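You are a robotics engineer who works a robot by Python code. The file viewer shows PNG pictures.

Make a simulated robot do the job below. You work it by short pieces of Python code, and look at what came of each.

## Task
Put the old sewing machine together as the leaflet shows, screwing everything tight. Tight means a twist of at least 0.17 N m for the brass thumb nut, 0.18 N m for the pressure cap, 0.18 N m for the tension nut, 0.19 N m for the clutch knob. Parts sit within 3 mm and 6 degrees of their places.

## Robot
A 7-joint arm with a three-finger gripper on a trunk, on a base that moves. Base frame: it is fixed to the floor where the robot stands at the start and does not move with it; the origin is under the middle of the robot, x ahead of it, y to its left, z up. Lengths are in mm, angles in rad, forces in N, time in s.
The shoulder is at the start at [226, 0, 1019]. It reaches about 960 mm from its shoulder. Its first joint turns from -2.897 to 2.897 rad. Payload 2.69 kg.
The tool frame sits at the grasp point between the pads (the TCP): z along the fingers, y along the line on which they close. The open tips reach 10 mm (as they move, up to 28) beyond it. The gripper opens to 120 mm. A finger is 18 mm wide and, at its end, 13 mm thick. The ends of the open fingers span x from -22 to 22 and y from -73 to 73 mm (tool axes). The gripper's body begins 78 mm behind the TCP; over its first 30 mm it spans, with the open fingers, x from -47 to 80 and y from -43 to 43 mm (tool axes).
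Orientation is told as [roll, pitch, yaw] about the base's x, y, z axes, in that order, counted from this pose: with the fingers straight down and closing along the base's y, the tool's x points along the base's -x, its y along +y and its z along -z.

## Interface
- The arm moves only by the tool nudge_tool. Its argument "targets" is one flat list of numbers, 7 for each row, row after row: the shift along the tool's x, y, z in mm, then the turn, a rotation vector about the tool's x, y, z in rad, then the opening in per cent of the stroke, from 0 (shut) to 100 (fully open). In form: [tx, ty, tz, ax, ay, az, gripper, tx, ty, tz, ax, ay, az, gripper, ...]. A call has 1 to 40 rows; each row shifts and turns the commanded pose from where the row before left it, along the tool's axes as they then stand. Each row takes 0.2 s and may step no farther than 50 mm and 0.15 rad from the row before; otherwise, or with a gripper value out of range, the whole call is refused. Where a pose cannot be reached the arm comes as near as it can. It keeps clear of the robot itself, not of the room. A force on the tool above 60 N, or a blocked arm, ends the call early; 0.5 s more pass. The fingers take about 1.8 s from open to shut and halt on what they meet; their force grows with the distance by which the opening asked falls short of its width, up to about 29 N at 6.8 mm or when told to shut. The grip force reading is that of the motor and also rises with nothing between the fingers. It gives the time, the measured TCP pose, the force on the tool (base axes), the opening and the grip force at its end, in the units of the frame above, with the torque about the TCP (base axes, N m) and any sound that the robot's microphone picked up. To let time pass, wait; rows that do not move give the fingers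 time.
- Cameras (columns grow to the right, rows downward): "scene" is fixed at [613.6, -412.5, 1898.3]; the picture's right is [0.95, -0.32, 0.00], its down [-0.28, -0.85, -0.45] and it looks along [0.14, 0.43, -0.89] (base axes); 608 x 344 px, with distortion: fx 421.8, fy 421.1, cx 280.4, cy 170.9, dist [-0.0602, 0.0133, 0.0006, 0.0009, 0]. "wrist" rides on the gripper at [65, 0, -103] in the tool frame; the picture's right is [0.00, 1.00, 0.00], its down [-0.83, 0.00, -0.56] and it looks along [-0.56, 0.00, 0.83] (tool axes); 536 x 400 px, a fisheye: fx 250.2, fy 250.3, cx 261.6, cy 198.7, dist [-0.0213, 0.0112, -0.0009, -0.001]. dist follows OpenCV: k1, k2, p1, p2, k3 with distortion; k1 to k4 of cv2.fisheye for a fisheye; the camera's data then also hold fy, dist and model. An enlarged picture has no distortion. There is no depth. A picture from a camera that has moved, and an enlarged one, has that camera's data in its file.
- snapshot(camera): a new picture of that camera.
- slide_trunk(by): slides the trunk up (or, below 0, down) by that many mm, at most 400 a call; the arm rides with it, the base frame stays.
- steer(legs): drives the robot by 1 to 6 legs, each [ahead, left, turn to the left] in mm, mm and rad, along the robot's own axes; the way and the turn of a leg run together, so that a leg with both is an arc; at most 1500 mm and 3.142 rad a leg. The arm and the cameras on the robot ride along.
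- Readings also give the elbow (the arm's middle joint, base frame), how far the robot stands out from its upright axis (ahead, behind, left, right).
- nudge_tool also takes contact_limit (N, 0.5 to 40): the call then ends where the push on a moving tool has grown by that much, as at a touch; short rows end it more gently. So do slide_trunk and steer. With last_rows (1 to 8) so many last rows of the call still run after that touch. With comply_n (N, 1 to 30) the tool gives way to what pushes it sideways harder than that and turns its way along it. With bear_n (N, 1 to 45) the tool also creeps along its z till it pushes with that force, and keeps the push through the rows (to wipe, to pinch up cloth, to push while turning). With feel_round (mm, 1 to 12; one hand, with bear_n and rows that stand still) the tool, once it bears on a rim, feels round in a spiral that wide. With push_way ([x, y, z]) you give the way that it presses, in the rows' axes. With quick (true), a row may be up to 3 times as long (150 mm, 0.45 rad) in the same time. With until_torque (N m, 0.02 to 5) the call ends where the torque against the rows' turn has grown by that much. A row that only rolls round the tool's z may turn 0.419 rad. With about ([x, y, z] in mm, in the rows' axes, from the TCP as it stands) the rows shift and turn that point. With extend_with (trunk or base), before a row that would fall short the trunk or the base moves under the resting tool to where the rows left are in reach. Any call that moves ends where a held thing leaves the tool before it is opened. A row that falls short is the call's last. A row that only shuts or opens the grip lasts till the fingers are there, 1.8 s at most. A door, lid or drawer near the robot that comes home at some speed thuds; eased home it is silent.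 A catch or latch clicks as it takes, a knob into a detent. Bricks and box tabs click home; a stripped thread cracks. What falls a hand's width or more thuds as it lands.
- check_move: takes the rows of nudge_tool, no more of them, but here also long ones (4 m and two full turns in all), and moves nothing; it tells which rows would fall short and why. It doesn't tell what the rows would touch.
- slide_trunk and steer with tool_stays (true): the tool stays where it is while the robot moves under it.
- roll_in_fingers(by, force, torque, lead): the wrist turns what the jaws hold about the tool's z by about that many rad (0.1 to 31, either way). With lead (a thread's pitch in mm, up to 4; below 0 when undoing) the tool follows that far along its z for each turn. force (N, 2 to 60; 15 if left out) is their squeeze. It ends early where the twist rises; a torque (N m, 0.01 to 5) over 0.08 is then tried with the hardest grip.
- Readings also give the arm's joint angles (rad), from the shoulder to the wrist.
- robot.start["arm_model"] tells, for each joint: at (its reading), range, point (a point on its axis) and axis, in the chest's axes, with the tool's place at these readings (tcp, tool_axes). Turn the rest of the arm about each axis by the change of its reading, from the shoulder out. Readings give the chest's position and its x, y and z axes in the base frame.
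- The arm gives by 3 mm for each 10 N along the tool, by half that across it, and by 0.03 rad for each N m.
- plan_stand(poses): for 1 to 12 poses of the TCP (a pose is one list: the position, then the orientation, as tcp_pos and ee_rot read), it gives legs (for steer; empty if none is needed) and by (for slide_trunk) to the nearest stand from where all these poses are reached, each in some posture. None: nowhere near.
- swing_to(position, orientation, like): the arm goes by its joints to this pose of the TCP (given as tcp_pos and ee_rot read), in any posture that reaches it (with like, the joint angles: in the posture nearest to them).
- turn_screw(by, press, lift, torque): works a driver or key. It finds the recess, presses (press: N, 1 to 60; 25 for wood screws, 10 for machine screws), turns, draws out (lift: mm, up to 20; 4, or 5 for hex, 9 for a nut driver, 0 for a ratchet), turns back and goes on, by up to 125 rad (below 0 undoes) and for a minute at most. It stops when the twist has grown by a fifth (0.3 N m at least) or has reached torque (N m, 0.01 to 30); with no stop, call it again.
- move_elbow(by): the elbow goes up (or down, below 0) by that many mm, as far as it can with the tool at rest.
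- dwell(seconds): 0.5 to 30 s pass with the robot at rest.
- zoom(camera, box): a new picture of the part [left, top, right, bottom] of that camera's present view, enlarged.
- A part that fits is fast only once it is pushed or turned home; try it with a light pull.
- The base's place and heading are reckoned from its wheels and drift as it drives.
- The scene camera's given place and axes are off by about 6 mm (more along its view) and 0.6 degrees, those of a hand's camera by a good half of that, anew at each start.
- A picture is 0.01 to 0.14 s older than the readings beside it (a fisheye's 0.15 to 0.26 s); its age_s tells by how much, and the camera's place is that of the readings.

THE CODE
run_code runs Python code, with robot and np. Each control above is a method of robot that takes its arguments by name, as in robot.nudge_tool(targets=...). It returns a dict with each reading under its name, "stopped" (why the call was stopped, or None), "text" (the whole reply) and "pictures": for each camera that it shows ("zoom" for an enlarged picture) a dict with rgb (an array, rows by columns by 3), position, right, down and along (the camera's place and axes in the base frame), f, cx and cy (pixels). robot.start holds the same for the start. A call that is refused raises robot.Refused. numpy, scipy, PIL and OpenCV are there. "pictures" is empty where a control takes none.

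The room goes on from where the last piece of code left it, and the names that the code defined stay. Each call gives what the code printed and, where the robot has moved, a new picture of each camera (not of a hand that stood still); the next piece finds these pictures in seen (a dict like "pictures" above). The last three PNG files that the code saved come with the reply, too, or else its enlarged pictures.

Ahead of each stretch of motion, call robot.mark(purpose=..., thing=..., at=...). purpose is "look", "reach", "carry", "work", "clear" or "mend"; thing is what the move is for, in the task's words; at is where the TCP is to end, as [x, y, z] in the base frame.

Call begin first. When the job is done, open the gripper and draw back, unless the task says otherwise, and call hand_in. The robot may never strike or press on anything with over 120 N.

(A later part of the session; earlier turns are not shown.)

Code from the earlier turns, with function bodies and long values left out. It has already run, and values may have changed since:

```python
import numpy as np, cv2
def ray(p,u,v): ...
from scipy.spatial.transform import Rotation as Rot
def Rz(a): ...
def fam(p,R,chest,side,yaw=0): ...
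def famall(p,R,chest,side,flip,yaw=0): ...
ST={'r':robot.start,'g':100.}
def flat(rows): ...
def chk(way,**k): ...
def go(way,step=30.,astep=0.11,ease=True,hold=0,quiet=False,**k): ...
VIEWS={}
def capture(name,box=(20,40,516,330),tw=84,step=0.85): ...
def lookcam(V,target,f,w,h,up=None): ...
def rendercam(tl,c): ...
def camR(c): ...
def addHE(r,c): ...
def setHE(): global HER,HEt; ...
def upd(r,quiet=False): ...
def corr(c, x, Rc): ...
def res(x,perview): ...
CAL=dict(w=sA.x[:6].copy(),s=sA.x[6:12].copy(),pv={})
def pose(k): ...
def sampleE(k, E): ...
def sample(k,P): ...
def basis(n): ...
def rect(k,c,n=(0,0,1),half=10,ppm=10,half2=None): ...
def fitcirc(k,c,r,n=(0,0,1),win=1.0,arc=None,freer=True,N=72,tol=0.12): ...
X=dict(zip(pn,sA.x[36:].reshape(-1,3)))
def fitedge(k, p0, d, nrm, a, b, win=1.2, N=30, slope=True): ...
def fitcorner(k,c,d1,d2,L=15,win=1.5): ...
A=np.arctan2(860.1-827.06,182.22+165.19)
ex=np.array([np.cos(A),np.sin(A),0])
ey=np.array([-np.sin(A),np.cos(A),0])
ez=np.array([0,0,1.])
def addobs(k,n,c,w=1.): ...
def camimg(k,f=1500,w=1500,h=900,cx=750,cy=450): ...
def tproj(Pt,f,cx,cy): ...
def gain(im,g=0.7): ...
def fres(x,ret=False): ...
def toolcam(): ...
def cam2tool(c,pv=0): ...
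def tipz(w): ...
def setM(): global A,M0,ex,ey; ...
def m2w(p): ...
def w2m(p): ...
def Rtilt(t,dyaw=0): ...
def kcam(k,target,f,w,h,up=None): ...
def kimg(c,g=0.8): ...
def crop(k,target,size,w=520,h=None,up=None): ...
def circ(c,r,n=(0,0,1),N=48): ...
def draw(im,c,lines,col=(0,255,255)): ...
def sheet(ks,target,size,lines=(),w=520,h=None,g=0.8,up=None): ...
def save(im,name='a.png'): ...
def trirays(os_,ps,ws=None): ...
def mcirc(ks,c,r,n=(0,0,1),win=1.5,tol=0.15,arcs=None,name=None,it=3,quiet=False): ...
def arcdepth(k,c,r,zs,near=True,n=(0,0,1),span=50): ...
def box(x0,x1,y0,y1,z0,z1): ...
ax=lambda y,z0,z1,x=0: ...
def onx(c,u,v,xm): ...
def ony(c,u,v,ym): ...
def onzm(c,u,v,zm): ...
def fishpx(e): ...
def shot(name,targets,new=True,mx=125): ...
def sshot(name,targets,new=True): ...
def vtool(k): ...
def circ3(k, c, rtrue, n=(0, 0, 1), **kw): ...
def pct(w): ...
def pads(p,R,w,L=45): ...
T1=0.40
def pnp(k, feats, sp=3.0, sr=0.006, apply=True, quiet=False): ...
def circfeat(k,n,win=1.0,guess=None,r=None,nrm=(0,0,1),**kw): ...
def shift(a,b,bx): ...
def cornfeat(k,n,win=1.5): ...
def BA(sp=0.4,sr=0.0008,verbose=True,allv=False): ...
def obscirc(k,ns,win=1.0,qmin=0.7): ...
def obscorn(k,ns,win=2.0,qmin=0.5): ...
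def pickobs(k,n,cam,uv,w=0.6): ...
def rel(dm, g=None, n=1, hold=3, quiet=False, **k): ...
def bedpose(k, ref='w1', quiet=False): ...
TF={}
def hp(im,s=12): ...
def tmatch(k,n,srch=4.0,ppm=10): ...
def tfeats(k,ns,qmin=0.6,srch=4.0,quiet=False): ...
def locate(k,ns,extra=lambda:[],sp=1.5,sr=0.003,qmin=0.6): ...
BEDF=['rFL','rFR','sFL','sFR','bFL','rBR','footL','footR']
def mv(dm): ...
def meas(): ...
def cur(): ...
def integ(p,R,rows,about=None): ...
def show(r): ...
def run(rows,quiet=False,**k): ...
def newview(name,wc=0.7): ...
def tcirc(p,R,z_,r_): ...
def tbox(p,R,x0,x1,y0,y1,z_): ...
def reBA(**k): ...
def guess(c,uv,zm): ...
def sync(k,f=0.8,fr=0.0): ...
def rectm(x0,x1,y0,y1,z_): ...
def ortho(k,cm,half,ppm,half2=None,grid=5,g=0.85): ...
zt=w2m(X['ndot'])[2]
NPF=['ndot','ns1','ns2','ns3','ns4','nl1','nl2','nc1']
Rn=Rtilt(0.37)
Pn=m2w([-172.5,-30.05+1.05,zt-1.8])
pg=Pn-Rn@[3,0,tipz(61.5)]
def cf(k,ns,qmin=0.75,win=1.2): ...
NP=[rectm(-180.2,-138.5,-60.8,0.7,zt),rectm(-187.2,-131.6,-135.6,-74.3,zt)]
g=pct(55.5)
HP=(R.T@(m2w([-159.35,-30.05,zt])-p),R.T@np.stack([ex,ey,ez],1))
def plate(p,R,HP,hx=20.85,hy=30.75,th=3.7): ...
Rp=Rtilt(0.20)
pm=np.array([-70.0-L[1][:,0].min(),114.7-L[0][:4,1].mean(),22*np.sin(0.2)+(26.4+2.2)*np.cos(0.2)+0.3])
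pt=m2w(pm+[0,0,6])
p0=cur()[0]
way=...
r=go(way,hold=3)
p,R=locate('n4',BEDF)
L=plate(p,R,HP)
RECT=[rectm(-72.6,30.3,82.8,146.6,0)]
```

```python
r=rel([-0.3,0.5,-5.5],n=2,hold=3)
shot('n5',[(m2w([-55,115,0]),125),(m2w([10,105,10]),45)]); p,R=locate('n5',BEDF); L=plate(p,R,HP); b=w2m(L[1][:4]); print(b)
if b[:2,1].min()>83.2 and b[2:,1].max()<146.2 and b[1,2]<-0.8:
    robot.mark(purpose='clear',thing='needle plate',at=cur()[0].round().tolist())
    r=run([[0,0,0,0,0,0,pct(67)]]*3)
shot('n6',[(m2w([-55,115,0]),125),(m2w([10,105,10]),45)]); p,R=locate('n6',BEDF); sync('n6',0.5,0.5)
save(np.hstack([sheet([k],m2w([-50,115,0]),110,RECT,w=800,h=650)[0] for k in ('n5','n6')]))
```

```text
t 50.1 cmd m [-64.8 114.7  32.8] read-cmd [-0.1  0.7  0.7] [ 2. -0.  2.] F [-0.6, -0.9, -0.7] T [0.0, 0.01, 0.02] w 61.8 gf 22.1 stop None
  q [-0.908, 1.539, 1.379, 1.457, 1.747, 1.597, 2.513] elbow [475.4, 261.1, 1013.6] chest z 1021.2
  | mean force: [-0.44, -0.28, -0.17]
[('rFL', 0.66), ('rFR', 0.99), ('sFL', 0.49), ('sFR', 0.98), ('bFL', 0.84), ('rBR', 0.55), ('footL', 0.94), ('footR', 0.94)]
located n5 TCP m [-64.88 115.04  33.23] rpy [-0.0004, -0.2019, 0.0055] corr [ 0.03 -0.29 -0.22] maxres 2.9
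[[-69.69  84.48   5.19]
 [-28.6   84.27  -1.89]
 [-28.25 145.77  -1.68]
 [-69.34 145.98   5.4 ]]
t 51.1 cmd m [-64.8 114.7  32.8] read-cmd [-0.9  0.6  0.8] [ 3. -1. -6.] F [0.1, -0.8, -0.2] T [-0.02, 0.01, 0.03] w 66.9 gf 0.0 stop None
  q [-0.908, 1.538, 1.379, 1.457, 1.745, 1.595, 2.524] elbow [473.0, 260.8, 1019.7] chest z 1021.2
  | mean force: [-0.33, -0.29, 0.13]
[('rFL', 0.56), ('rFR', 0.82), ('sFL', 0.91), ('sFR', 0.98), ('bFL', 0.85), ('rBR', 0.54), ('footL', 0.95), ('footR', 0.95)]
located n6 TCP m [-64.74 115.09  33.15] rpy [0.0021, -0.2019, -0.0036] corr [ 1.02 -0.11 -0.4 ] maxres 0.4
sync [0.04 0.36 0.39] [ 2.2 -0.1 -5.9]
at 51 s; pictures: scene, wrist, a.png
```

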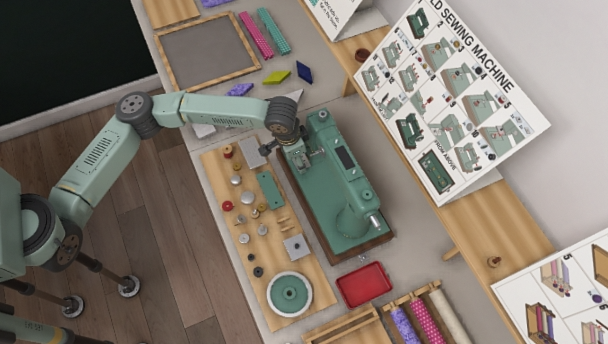

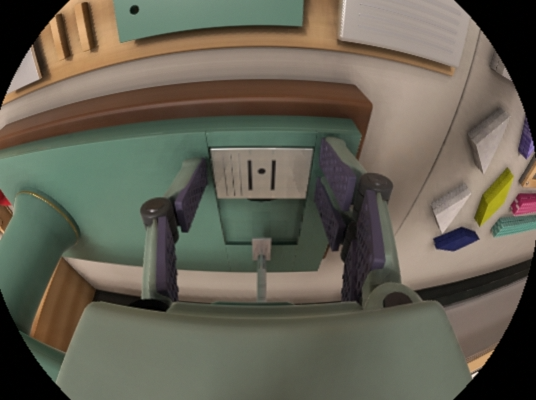

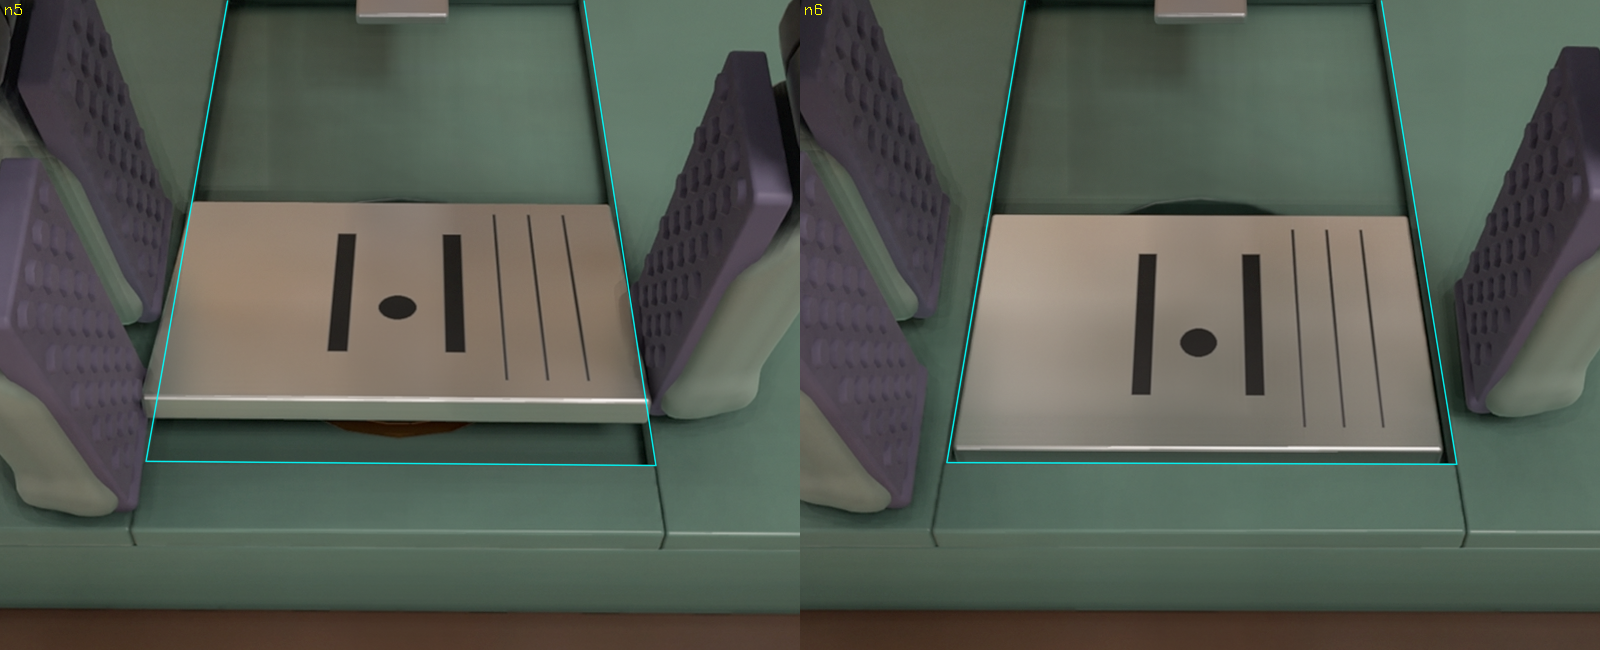

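```python
Rs_=Rtilt(1.0); cor=np.array([22.5,19,28.3]); g=pct(26)
ps=m2w([-66.5,114.9+19,0])-Rs_@cor; print(w2m(ps))
robot.mark(purpose='reach',thing='needle plate',at=ps.round().tolist())
p0,R0c=cur()
way=[(p0+ez*10-ex*3,Rtilt(0.3),None,12),(m2w([-73,114.9,48]),Rtilt(0.65),g,12),(ps+ez*10,Rs_,g,12),(ps+ez*4.5,Rs_,g,8)]
chk(way+[(ps,Rs_,g),(ps+ex*60,Rs_,g)]); r=go(way,astep=0.12,hold=1)
r=rel([0,0,-7],n=4,hold=0,contact_limit=2.5)
shot('n7',[(m2w([-50,115,0]),110),(m2w([10,110,15]),45)]); sshot('s12',[X['well']]); p,R=vtool('n7'); print(w2m(p+R@cor))
save(sheet(['n7','s12'],m2w([-50,118,0]),110,RECT+pads(p,R,r['gripper_width']),w=800,h=700)[0])
```

```text
[-78.16 114.9   34.22]
every row is in reach
t 53.4 cmd m [-78.2 114.9  38.7] read-cmd [ 0.1  1.3 -0.3] [-3.  0.  3.] F [-0.1, 0.8, 0.7] T [-0.02, 0.01, -0.02] w 26.2 gf 0.1 stop None
  q [-1.286, 1.306, 1.518, 2.101, 2.58, 1.126, 2.135] elbow [358.9, 322.2, 927.2] chest z 1020.2
t 54.6 cmd m [-78.  114.9  35.3] read-cmd [0. 0. 0.] [0. 0. 0.] F [0.5, -0.2, 0.5] T [0.04, -0.06, 0.02] w 26.2 gf 0.1 stop stopped in row 4: the force on the tool changed by as much as was asked; the commanded pose now lies on the row's line, as far along as the tool got
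  q [-1.286, 1.288, 1.522, 2.1, 2.594, 1.127, 2.143] elbow [356.8, 322.5, 924.4] chest z 1022.6
  | stopped in row 4: the force on the tool changed by as much as was asked; the commanded pose now lies on the row's line, as far along as the tool got
[-66.4  133.88   1.06]
at 55 s; pictures: scene, wrist, a.png
```

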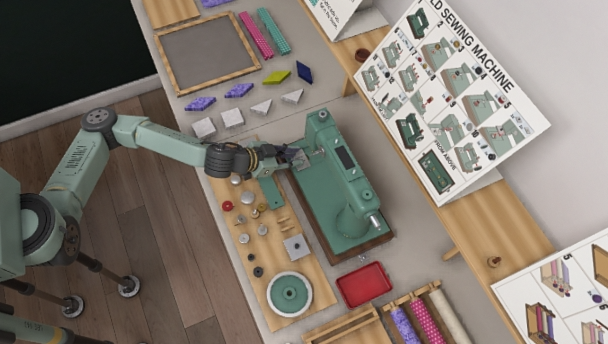

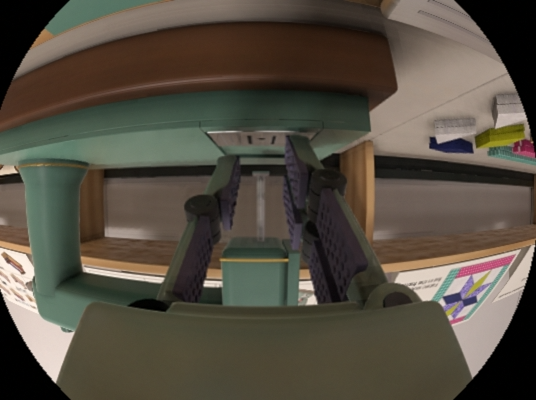

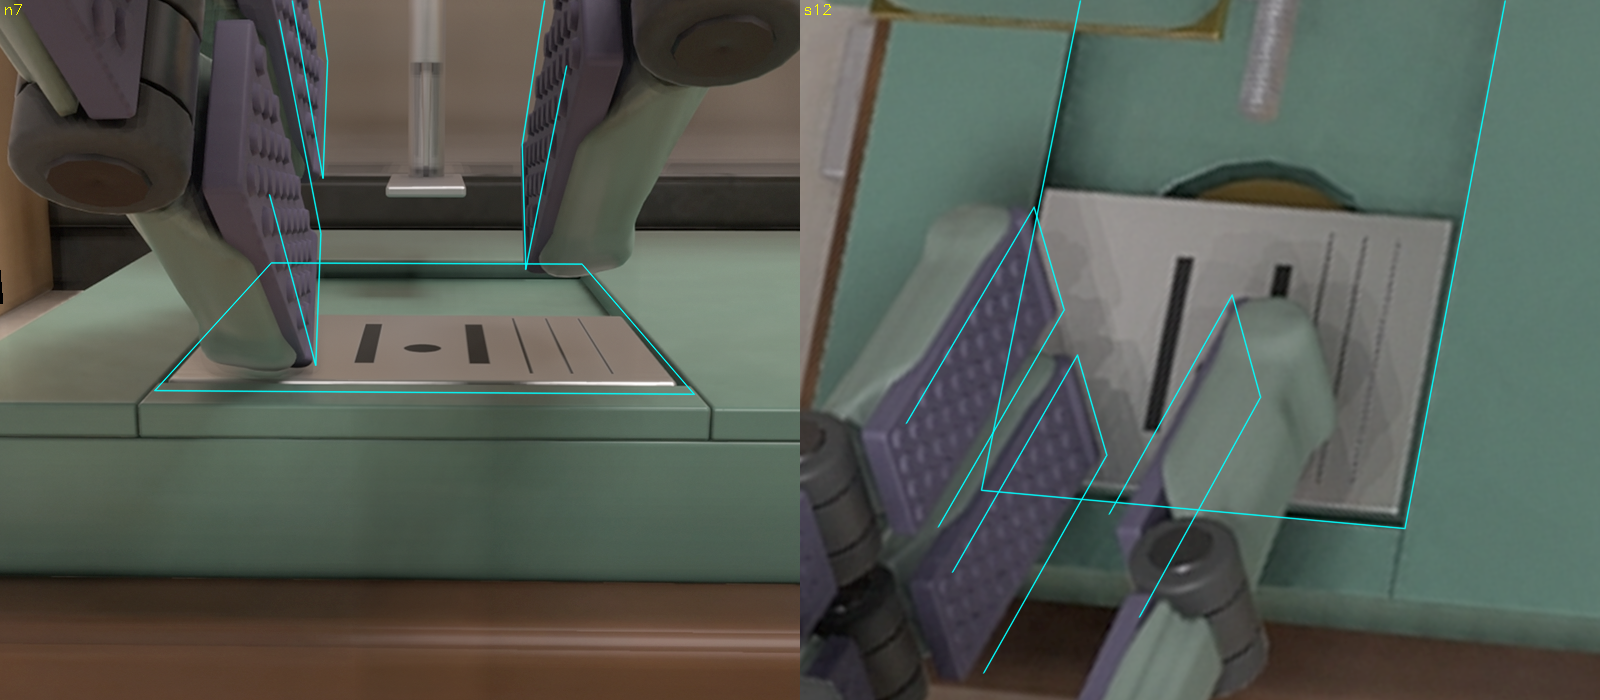

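```python
R=cur()[1]; g=ST['g']; robot.mark(purpose='work',thing='needle plate',at=(cur()[0]+ex*59).round().tolist())
st=np.array([0,2,4,5,5,5,5,5,5,5,5,5,4,3,1.5]); print(st.sum())
r=run([[*(R.T@(ex*s_)),0,0,0,g] for s_ in st],bear_n=2.5,push_way=(R.T@(-ez)).tolist(),contact_limit=10)
shot('n8',[(m2w([0,115,0]),110),(m2w([-60,115,0]),90)]); sshot('s13',[X['well']]); p,R=vtool('n8'); print(w2m(p+R@cor))
save(sheet(['n8','s13'],m2w([-10,118,0]),110,RECT+pads(p,R,r['gripper_width']),w=800,h=700)[0])
```

```text
59.5
t 58.1 cmd m [-19.4 116.2  32.8] read-cmd [0. 0. 0.] [0. 0. 0.] F [0.8, 0.1, -0.4] T [0.0, 0.01, 0.0] w 26.2 gf 0.1 stop None
  q [-1.159, 1.316, 1.501, 1.888, 2.564, 1.044, 2.176] elbow [396.8, 303.4, 934.9] chest z 1022.6
[ -7.82 135.17  -1.48]
at 58 s; pictures: scene, wrist, a.png
```

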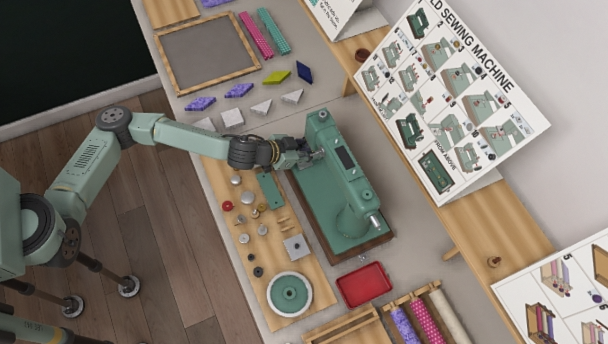

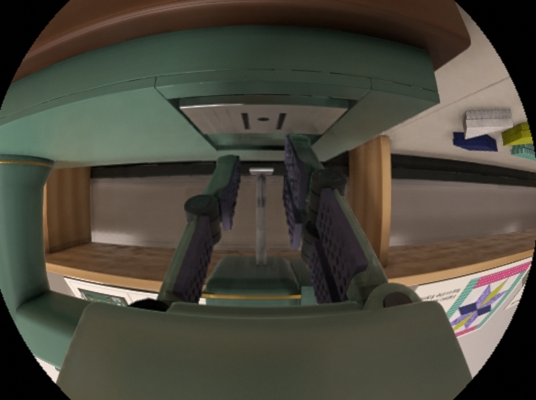

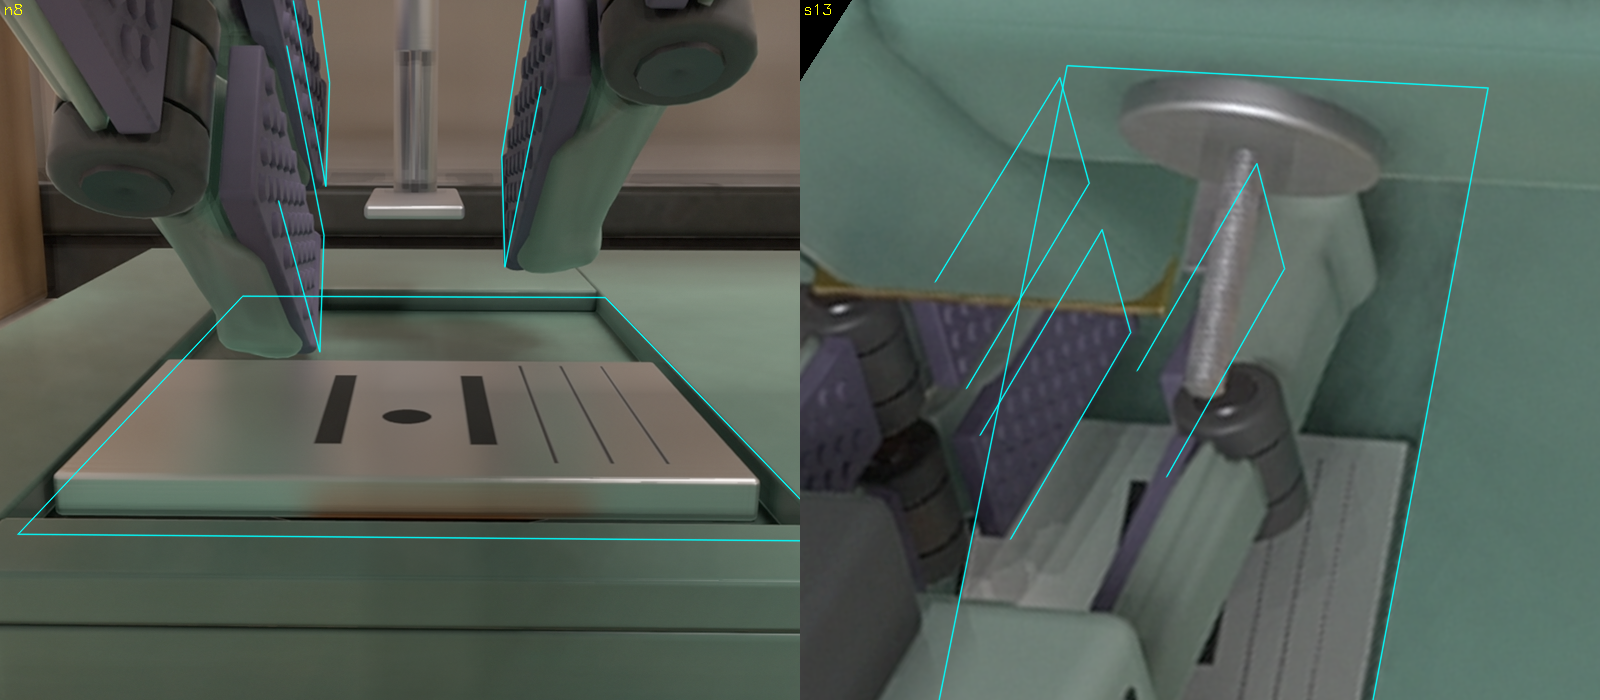

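```python
sshot('s13',[m2w([-55,115,0])],new=False)
save(np.hstack([ortho('s13',[-40,115,0],45,9,45),ortho('n8',[-40,115,0],45,9,45)]))
```

```text
at 58 s; pictures: a.png
```

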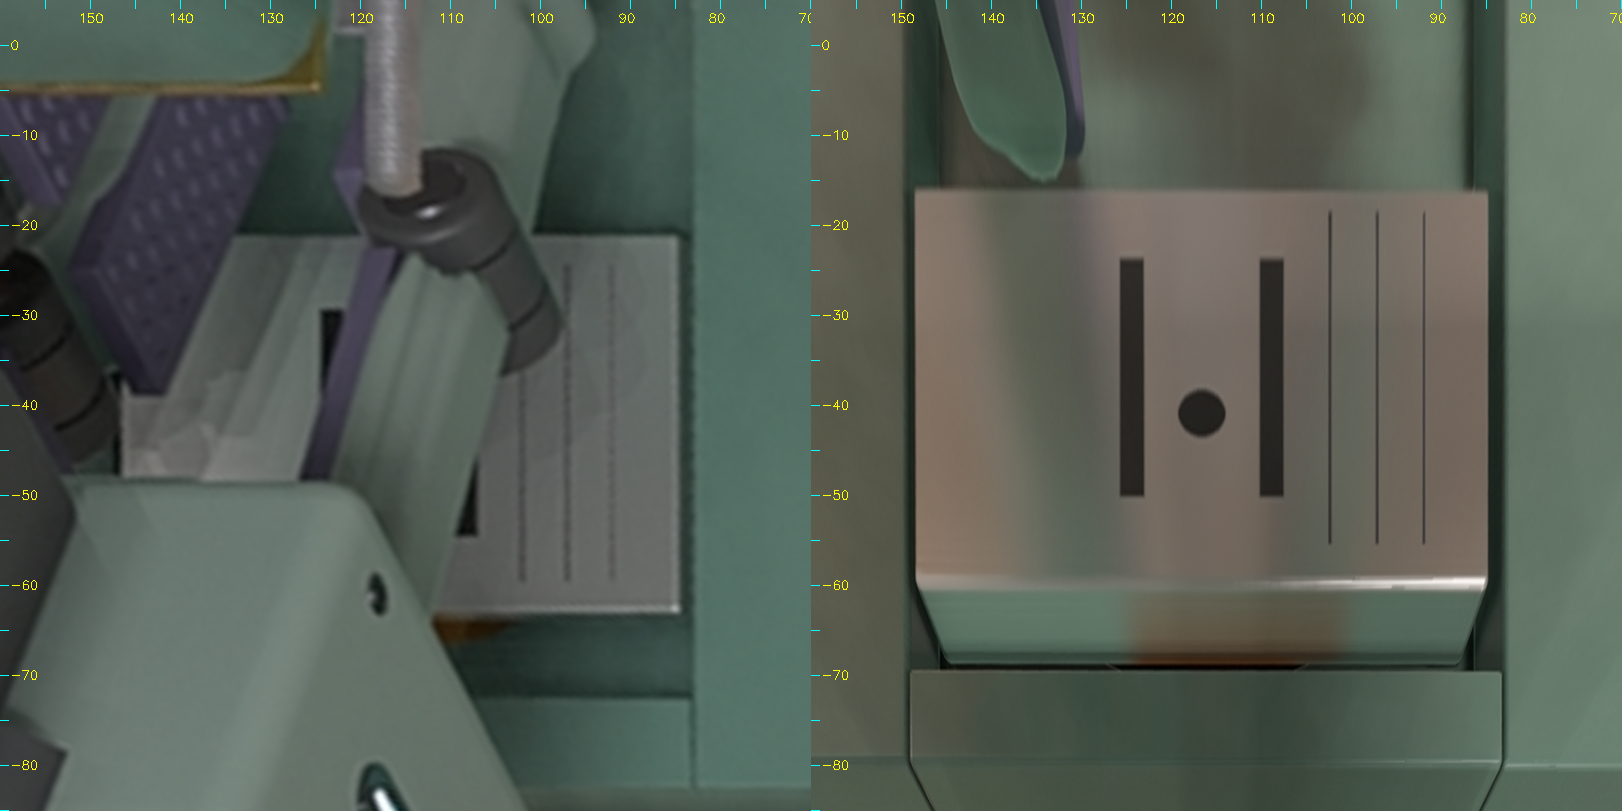

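```python
ST['cmd']=(m2w([-18.7,114.9,31.5]),Rs_); p0=cur()[0]
robot.mark(purpose='mend',thing='needle plate',at=(p0-ex*8).round().tolist())
r=go([(p0+ez*7-ex*2,None,None,8),(p0+ez*8.5-ex*52,None,None,22),(p0+ez*6.5-ex*60.5,None,None,8),(p0+ez*1.4-ex*60.0,None,None,4)],hold=2)
shot('n9',[(m2w([-62,125,0]),70)]); p,R=vtool('n9')
save(sheet(['n9'],m2w([-62,125,0]),70,RECT+pads(p,R,r['gripper_width']),w=800,h=500)[0])
```

```text
t 60.0 cmd m [-78.7 114.9  32.9] read-cmd [-0.6  0.2  1.3] [-3.  0.  3.] F [-0.2, 0.1, -0.1] T [-0.03, 0.01, -0.03] w 26.2 gf 0.1 stop None
  q [-1.288, 1.306, 1.536, 2.1, 2.594, 1.115, 2.124] elbow [358.3, 321.9, 930.2] chest z 1022.7
  | mean force: [0.38, -0.51, 0.01]
at 60 s; pictures: scene, wrist, a.png
```

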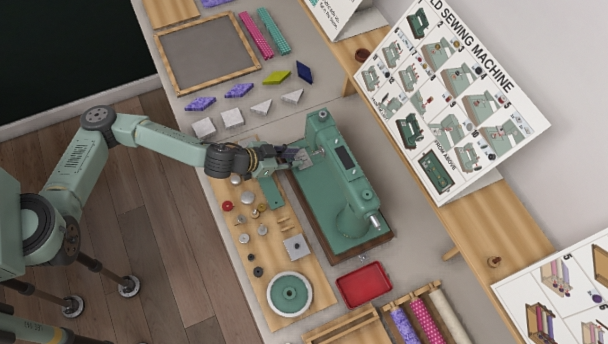

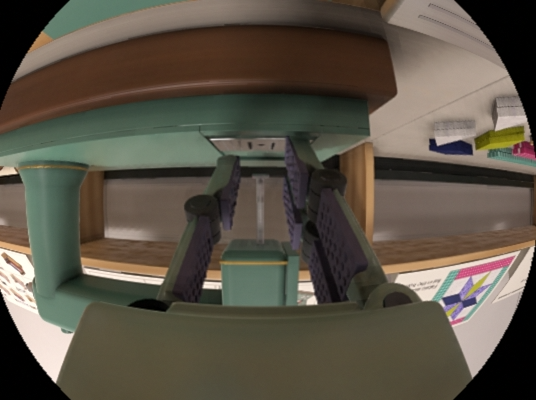

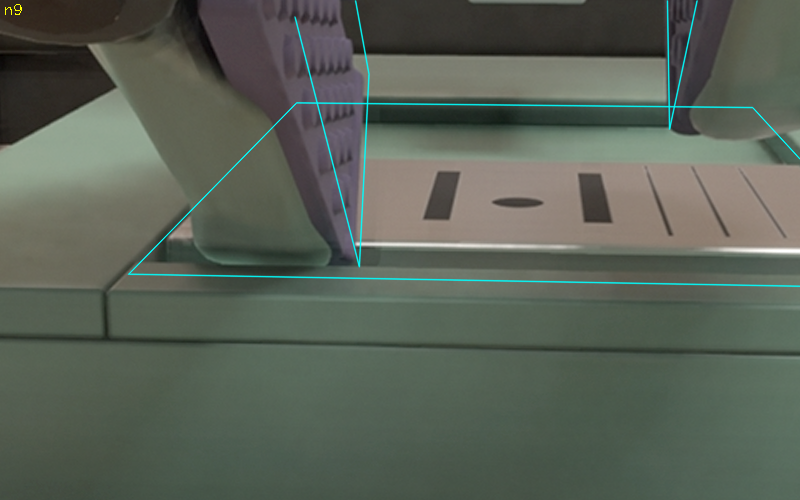

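```python
R=cur()[1]; g=ST['g']; robot.mark(purpose='work',thing='needle plate',at=(cur()[0]+ex*52).round().tolist())
st=np.array([2,2,3,4,5,5,5,5,5,5,5,4,2.0]); print(st.sum())
r=run([[*(R.T@(ex*s_)),0,0,0,g] for s_ in st]+[[0,0,0,0,0,0,g]]*2,contact_limit=10)
shot('n10',[(m2w([0,115,0]),110),(m2w([-60,115,0]),90)]); sshot('s14',[X['well']]); p,R=vtool('n10')
save(sheet(['n10','s14'],m2w([-10,118,0]),110,RECT+pads(p,R,r['gripper_width']),w=800,h=700)[0])
```

```text
52.0
t 63.2 cmd m [-26.7 114.9  32.9] read-cmd [-0.7  1.3  2.9] [-3.  0.  2.] F [0.2, 0.2, -0.5] T [-0.01, 0.0, 0.0] w 26.2 gf 0.1 stop None
  q [-1.178, 1.325, 1.506, 1.918, 2.56, 1.052, 2.164] elbow [391.7, 308.9, 938.1] chest z 1022.1
  | mean force: [-0.29, -0.23, 0.92]
at 63 s; pictures: scene, wrist, a.png
```

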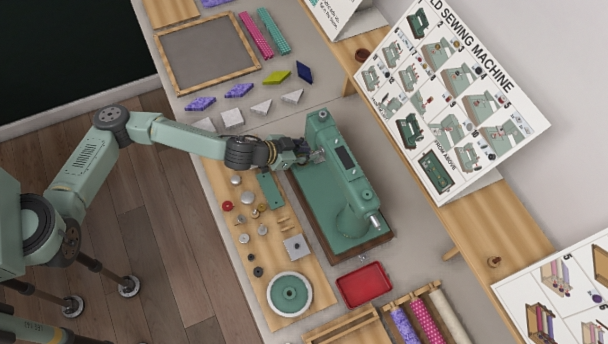

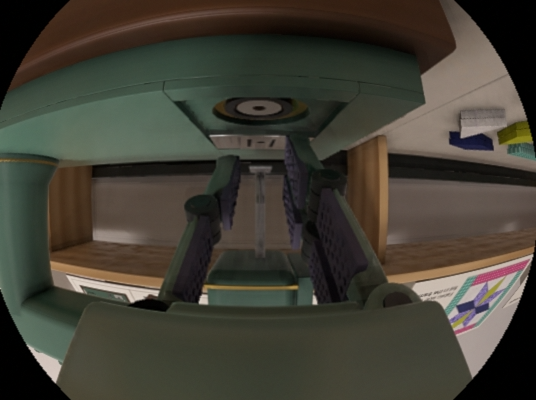

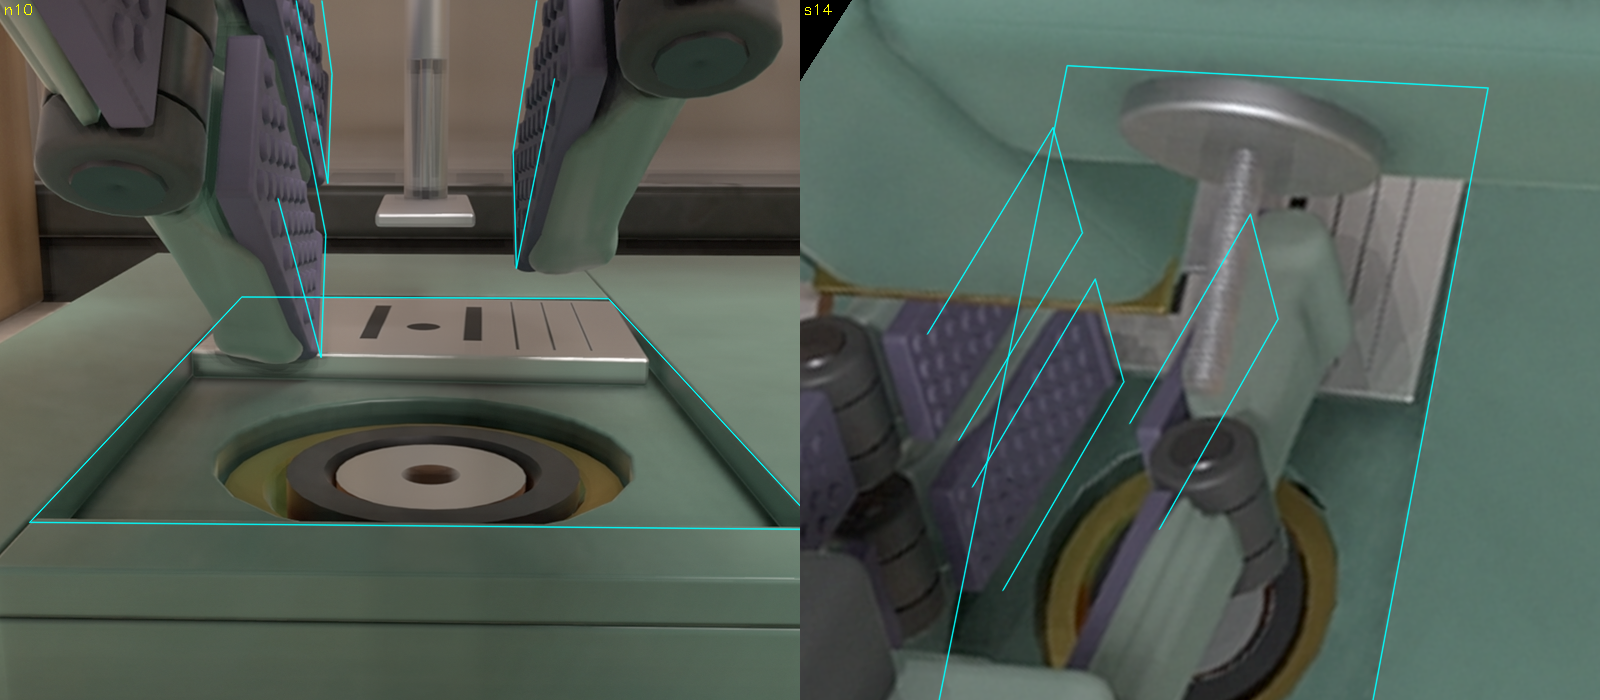

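```python
i1=ortho('s14',[-10,115,0],42,9,25)
kc,kr=mcirc(['v1','v2','s','c1'],X['sknob'],6.6,win=0.8,tol=0.15)
i2,_=sheet(['v3','c1','n1'],kc-5*ez,30,[circ(kc,6.6),circ(kc-10.7*ez,5.8)],w=451)
save(np.hstack([i1,i2]))
```

```text
None m [-159.43 -104.97  -30.23] r 6.78 [('v1', np.float64(6.68), np.float64(0.83), np.float64(0.03)), ('v2', np.float64(6.69), np.float64(0.85), np.float64(0.08)), ('s', np.float64(6.94), np.float64(0.85), np.float64(0.15)), ('c1', np.float64(6.81), np.float64(0.69), np.float64(0.08))]
at 63 s; pictures: none, as the robot has not moved
```

View /workdir/runs/start0/a.png

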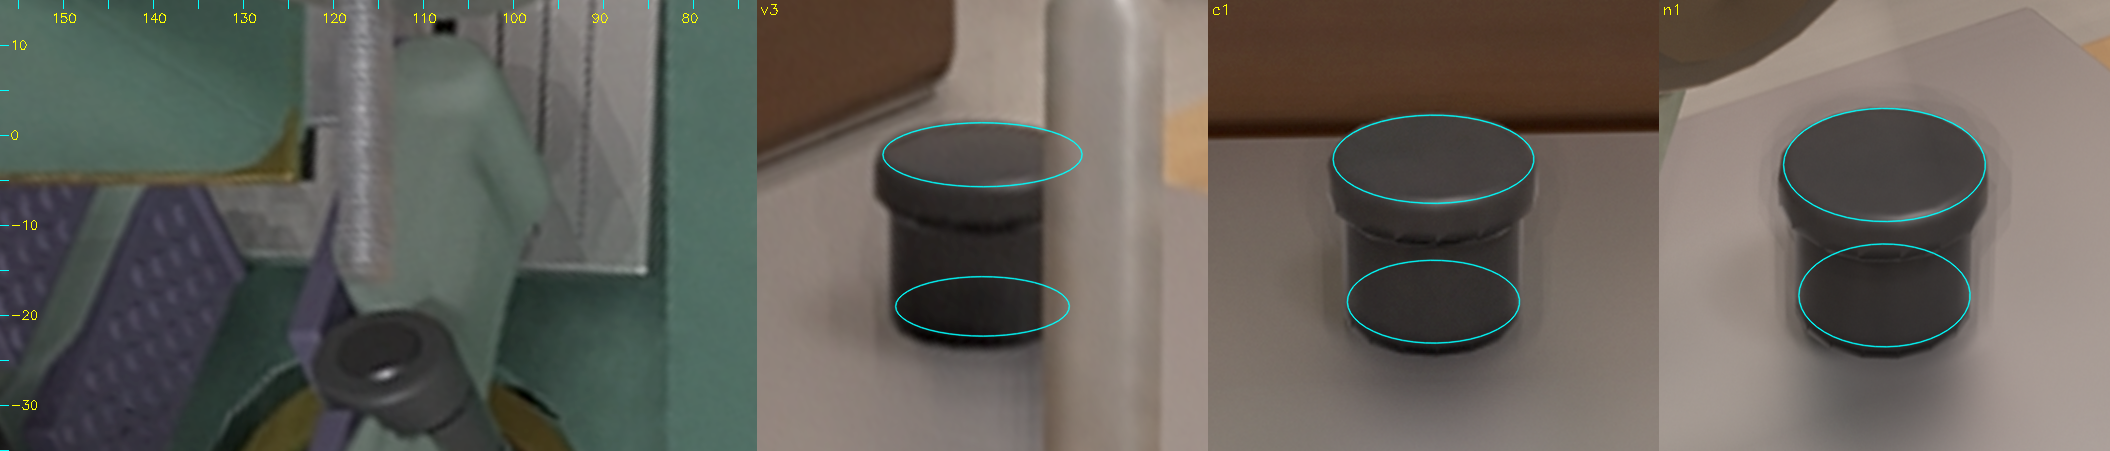

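```python
r=rel([2.8,0,-0.3],n=1,hold=3)
sshot('s15',[X['well']]); shot('n11',[(m2w([0,115,0]),110)])
save(np.hstack([ortho('s15',[-10,115,0],42,9,25),sheet(['n11'],m2w([0,118,0]),80,[],w=750,h=451)[0]]),'b.png')
```

```text
t 64.1 cmd m [-23.9 114.9  32.6] read-cmd [-2.3  0.4  1.1] [-4.  5.  5.] F [-5.4, -0.5, 3.1] T [0.02, 0.16, 0.1] w 26.2 gf 0.0 stop None
  q [-1.171, 1.326, 1.504, 1.913, 2.557, 1.056, 2.164] elbow [396.6, 311.2, 938.2] chest z 1022.2
  | mean force: [-5.43, -0.75, 2.72]
at 64 s; pictures: scene, wrist, b.png
```

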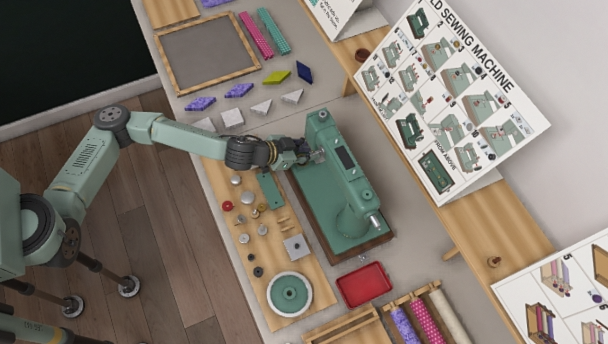

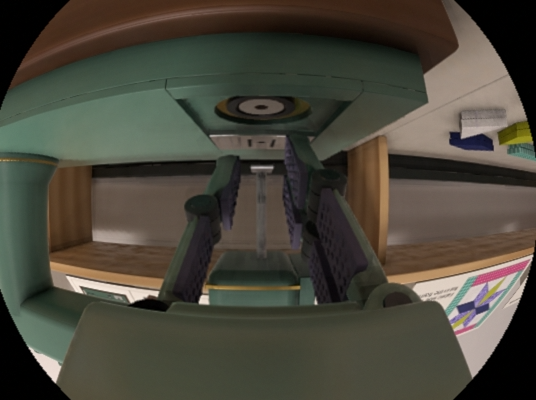

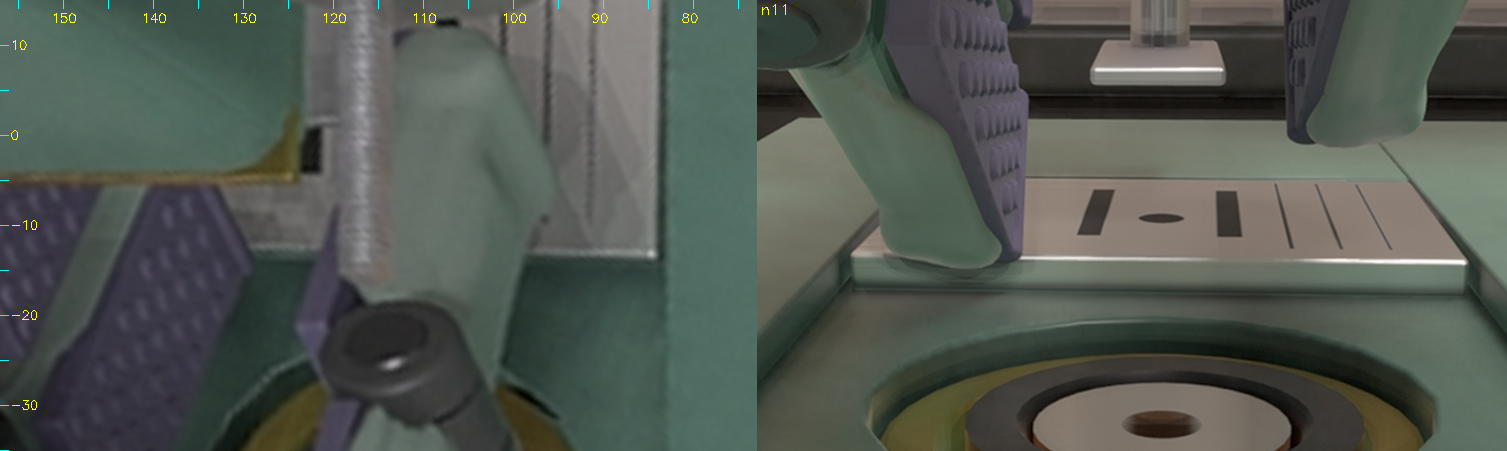

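```python
X['sknob']=kc; Rg=Rtilt(T1); pg=kc-3.2*ez-Rg@[6.5,0,tipz(13.8)]; pm=w2m(pg); print(pm); g=pct(26)
robot.mark(purpose='reach',thing='slide plate',at=pg.round().tolist())
way=[(m2w([-32,115,37]),Rs_,None,10),(m2w([-62,113,46]),Rtilt(0.93),None,22),(m2w([-115,70,58]),Rtilt(0.65),g,34),(m2w([-150,-50,42]),Rg,g,38),(pg+ez*16+ey*4,Rg,g,28),(pg+ez*5,Rg,g,9)]
chk(way); r=go(way,hold=3)
shot('k1',[(m2w([-160,-105,-40]),95),(X['flange'],35),(X['hub'],40)])
k='k1'; fe=cf(k,['hub'])
for n,uv in dict(kFL=[-187.2,-74.3],kFR=[-187.2,-135.6],kBL=[-131.6,-74.3],kBR=[-131.6,-135.6]).items(): X[n]=m2w([*uv,zt])
p,R=vtool(k); c,q=circ3(k,kc,6.7,win=0.8,tol=0.12); print(w2m(c),q)
save(sheet([k],m2w([-160,-105,zt]),95,[rectm(-187.2,-131.6,-135.6,-74.3,zt),circ(kc,6.7)]+pads(p,R,r['gripper_width']),w=1100,h=850)[0],'a.png')
```

```text
[-164.   -104.97   -5.93]
every row is in reach
t 67.4 cmd m [-164.  -105.    -0.9] read-cmd [-1.4 -0.3  1.8] [-2. -2.  4.] F [-0.3, -0.3, 0.4] T [-0.02, -0.03, 0.0] w 26.2 gf 0.0 stop None
  q [-0.702, 1.477, 1.471, 1.946, 2.014, 1.595, 1.838] elbow [522.3, 204.2, 992.3] chest z 1022.2
  | mean force: [0.23, -0.08, -0.08]
[-161.36 -105.48  -29.28] 0.8194444444444444
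at 67 s; pictures: scene, wrist, a.png
```

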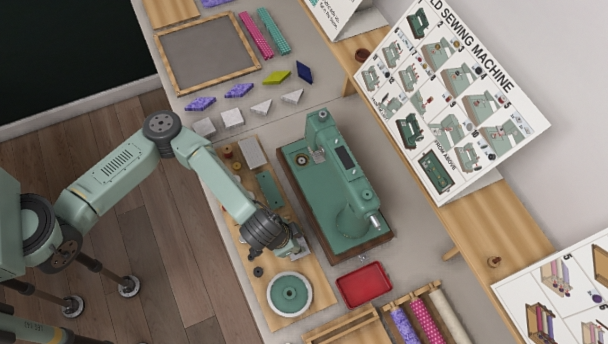

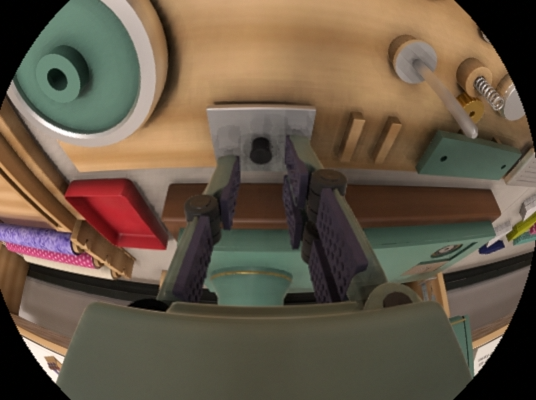

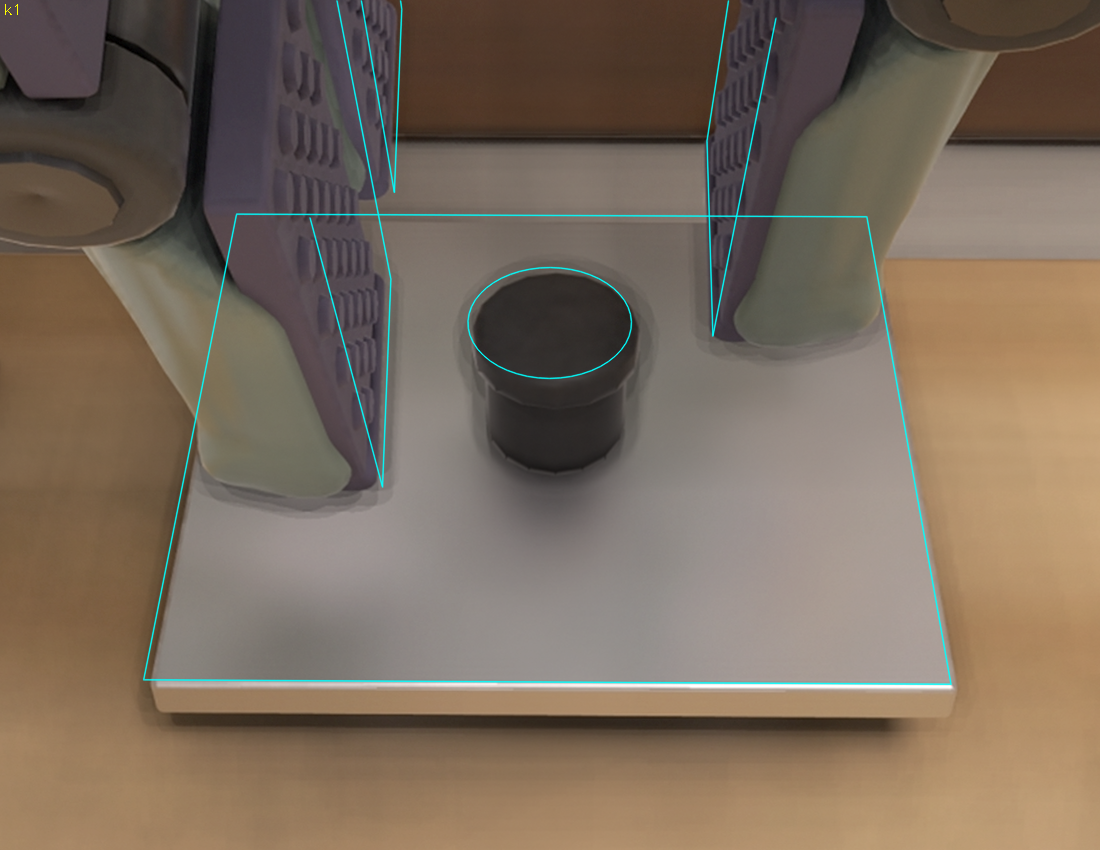

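```python
cam=crop('k1',m2w([-160,-105,zt]),95,1100,850)
def pf(cam,P,uv,w=0.7): return (np.array(P),ray(cam,*uv)@pose(cam['k'])[1],w,None)
fe=[pf(cam,X['kFL'],(151,683)),pf(cam,X['kFR'],(956,686)),pf(cam,kc,(555,329))]+cf('k1',['hub'])
pnp('k1',fe,1.2,0.003); sync('k1',0.9,0.5); p,R=vtool('k1')
d=R.T@(kc-3.0*ez-p)-[6.5,0.3,tipz(13.8)]; print(d,'lowest eff above plate',w2m(p+R@(d+[22,10,tipz(13.8)]))[2]-2.2-zt)
g=pct(7.5)
r=run([[*d,0,0,0,pct(20)],[0,0,0,0,0,0,g],[0,0,0,0,0,0,g]])
shot('k2',[(m2w([-160,-105,-40]),95),(X['hub'],40)]); p,R=vtool('k2')
save(sheet(['k2'],m2w([-160,-105,zt]),95,[rectm(-187.2,-131.6,-135.6,-74.3,zt),circ(kc,6.7)]+pads(p,R,r['gripper_width']),w=1100,h=850)[0],'b.png')
```

```text
pnp k1 [ 0.7   0.05  0.71 -0.61 -0.11  1.97] res [-0.5  0.   0.1  1.  -1.5 -0.3 -0.3  1.2  0.2 -0.1  0.1  0. ]
sync [-0.79  0.43  1.5 ] [-0.6 -2.2  3.3]
[ 1.8  -0.72  6.09] lowest eff above plate 0.34744977028167057
t 68.5 cmd m [-164.  -105.3   -5.9] read-cmd [-0.6 -0.3  0.9] [-1. -2.  3.] F [0.9, -0.6, -0.1] T [0.0, 0.01, -0.03] w 13.8 gf 17.7 stop None
  q [-0.698, 1.47, 1.484, 1.943, 2.025, 1.587, 1.834] elbow [523.4, 205.4, 989.1] chest z 1022.2
  | mean force: [-0.24, 0.53, 0.35]
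at 69 s; pictures: scene, wrist, b.png
```

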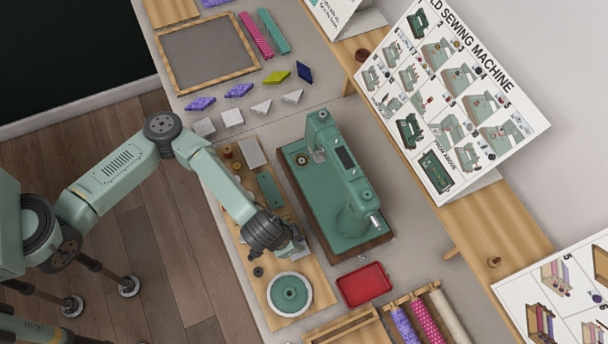

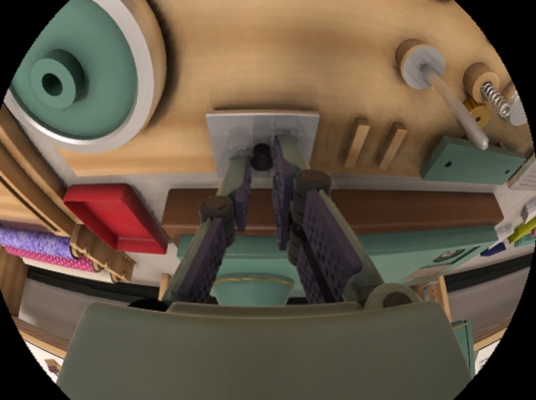

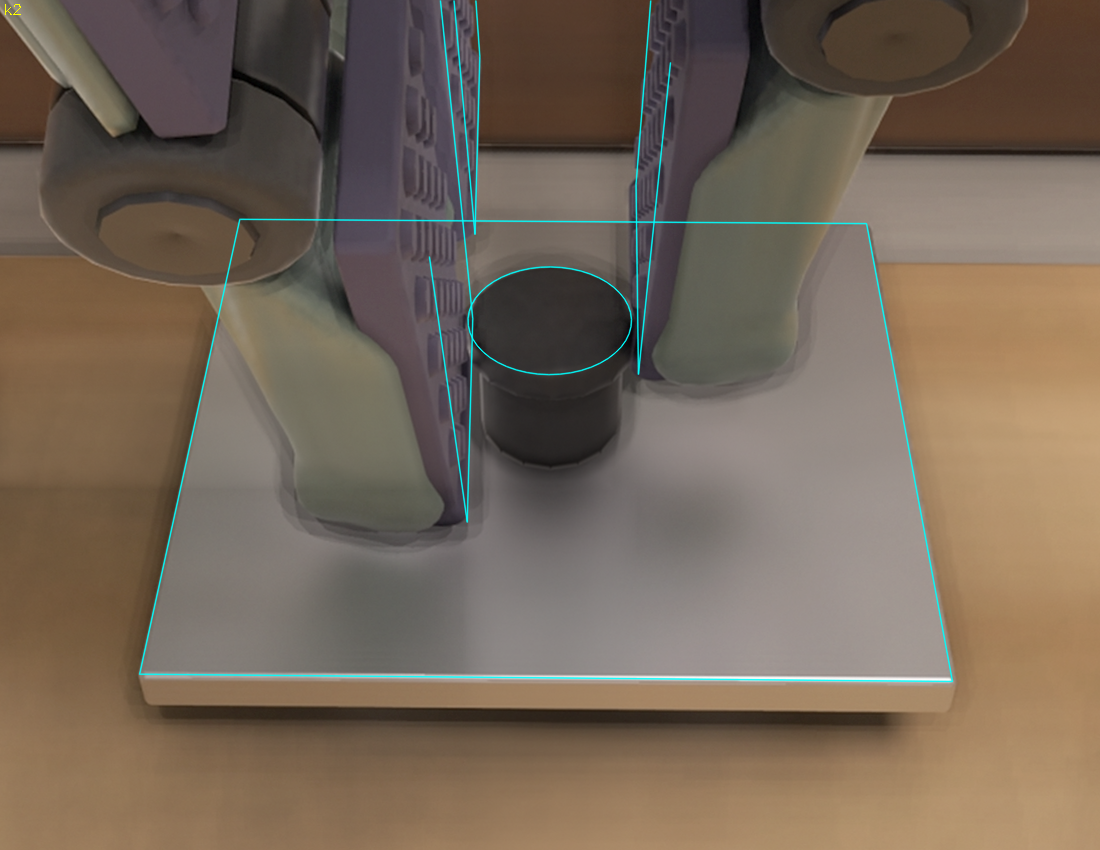

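```python
HP=(R.T@(m2w([-159.4,-105.0,zt])-p),R.T@np.stack([ex,ey,ez],1))
top=m2w([-43.4,114.7,3.7+4]); pt=top-Rg@HP[0]; p0=cur()[0]; pm=w2m(pt); print(pm)
robot.mark(purpose='carry',thing='slide plate',at=(pt-7.7*ez).round().tolist())
way=[(p0+ez*12,Rg,None,10),(p0+ez*55+ex*8,Rg,None,24),(m2w([-130,-40,60]),Rg,None,32),(m2w([-95,90,58]),Rg,None,34),(m2w([pm[0]-8,pm[1],54]),Rg,None,22),(pt+ez*4,Rg,None,12),(pt,Rg,None,6)]
r=go(way,hold=3)
shot('k3',[(m2w([-55,115,0]),125),(m2w([10,105,10]),45)]); sshot('s16',[X['well']]); p,R=locate('k3',['sFL','sFR','bFL','rFL','rFR'],qmin=0.8); 
L=plate(p,R,HP,27.8,30.65); print(w2m(L[1][:4]))
save(np.hstack([sheet(['k3'],m2w([-55,115,0]),100,L+RECT,w=1000,h=800)[0],sheet(['s16'],m2w([-45,115,0]),90,L[:1]+RECT,w=800,h=800)[0]]),'a.png')
```

```text
[-48.11 114.28  43.93]
t 72.0 cmd m [-48.1 114.3  43.9] read-cmd [ 1.1 -1.  -1.2] [ 0. -1.  4.] F [0.1, -0.1, -0.9] T [0.02, -0.02, 0.0] w 13.8 gf 18.8 stop None
  q [-0.967, 1.504, 1.361, 1.581, 1.892, 1.468, 2.459] elbow [460.1, 277.0, 1008.6] chest z 1022.9
  | mean force: [0.01, 0.26, -1.34]
[('sFL', 0.96), ('sFR', 0.98), ('bFL', 0.88), ('rFL', 0.94), ('rFR', 0.98)]
located k3 TCP m [-47.19 113.61  43.88] rpy [-0.0007, -0.4012, 0.0055] corr [-0.24  0.23  1.16] maxres 0.6
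[[-70.16  83.31   3.96]
 [-14.57  83.45   3.93]
 [-14.72 144.75   3.94]
 [-70.32 144.61   3.97]]
at 72 s; pictures: scene, wrist, a.png
```

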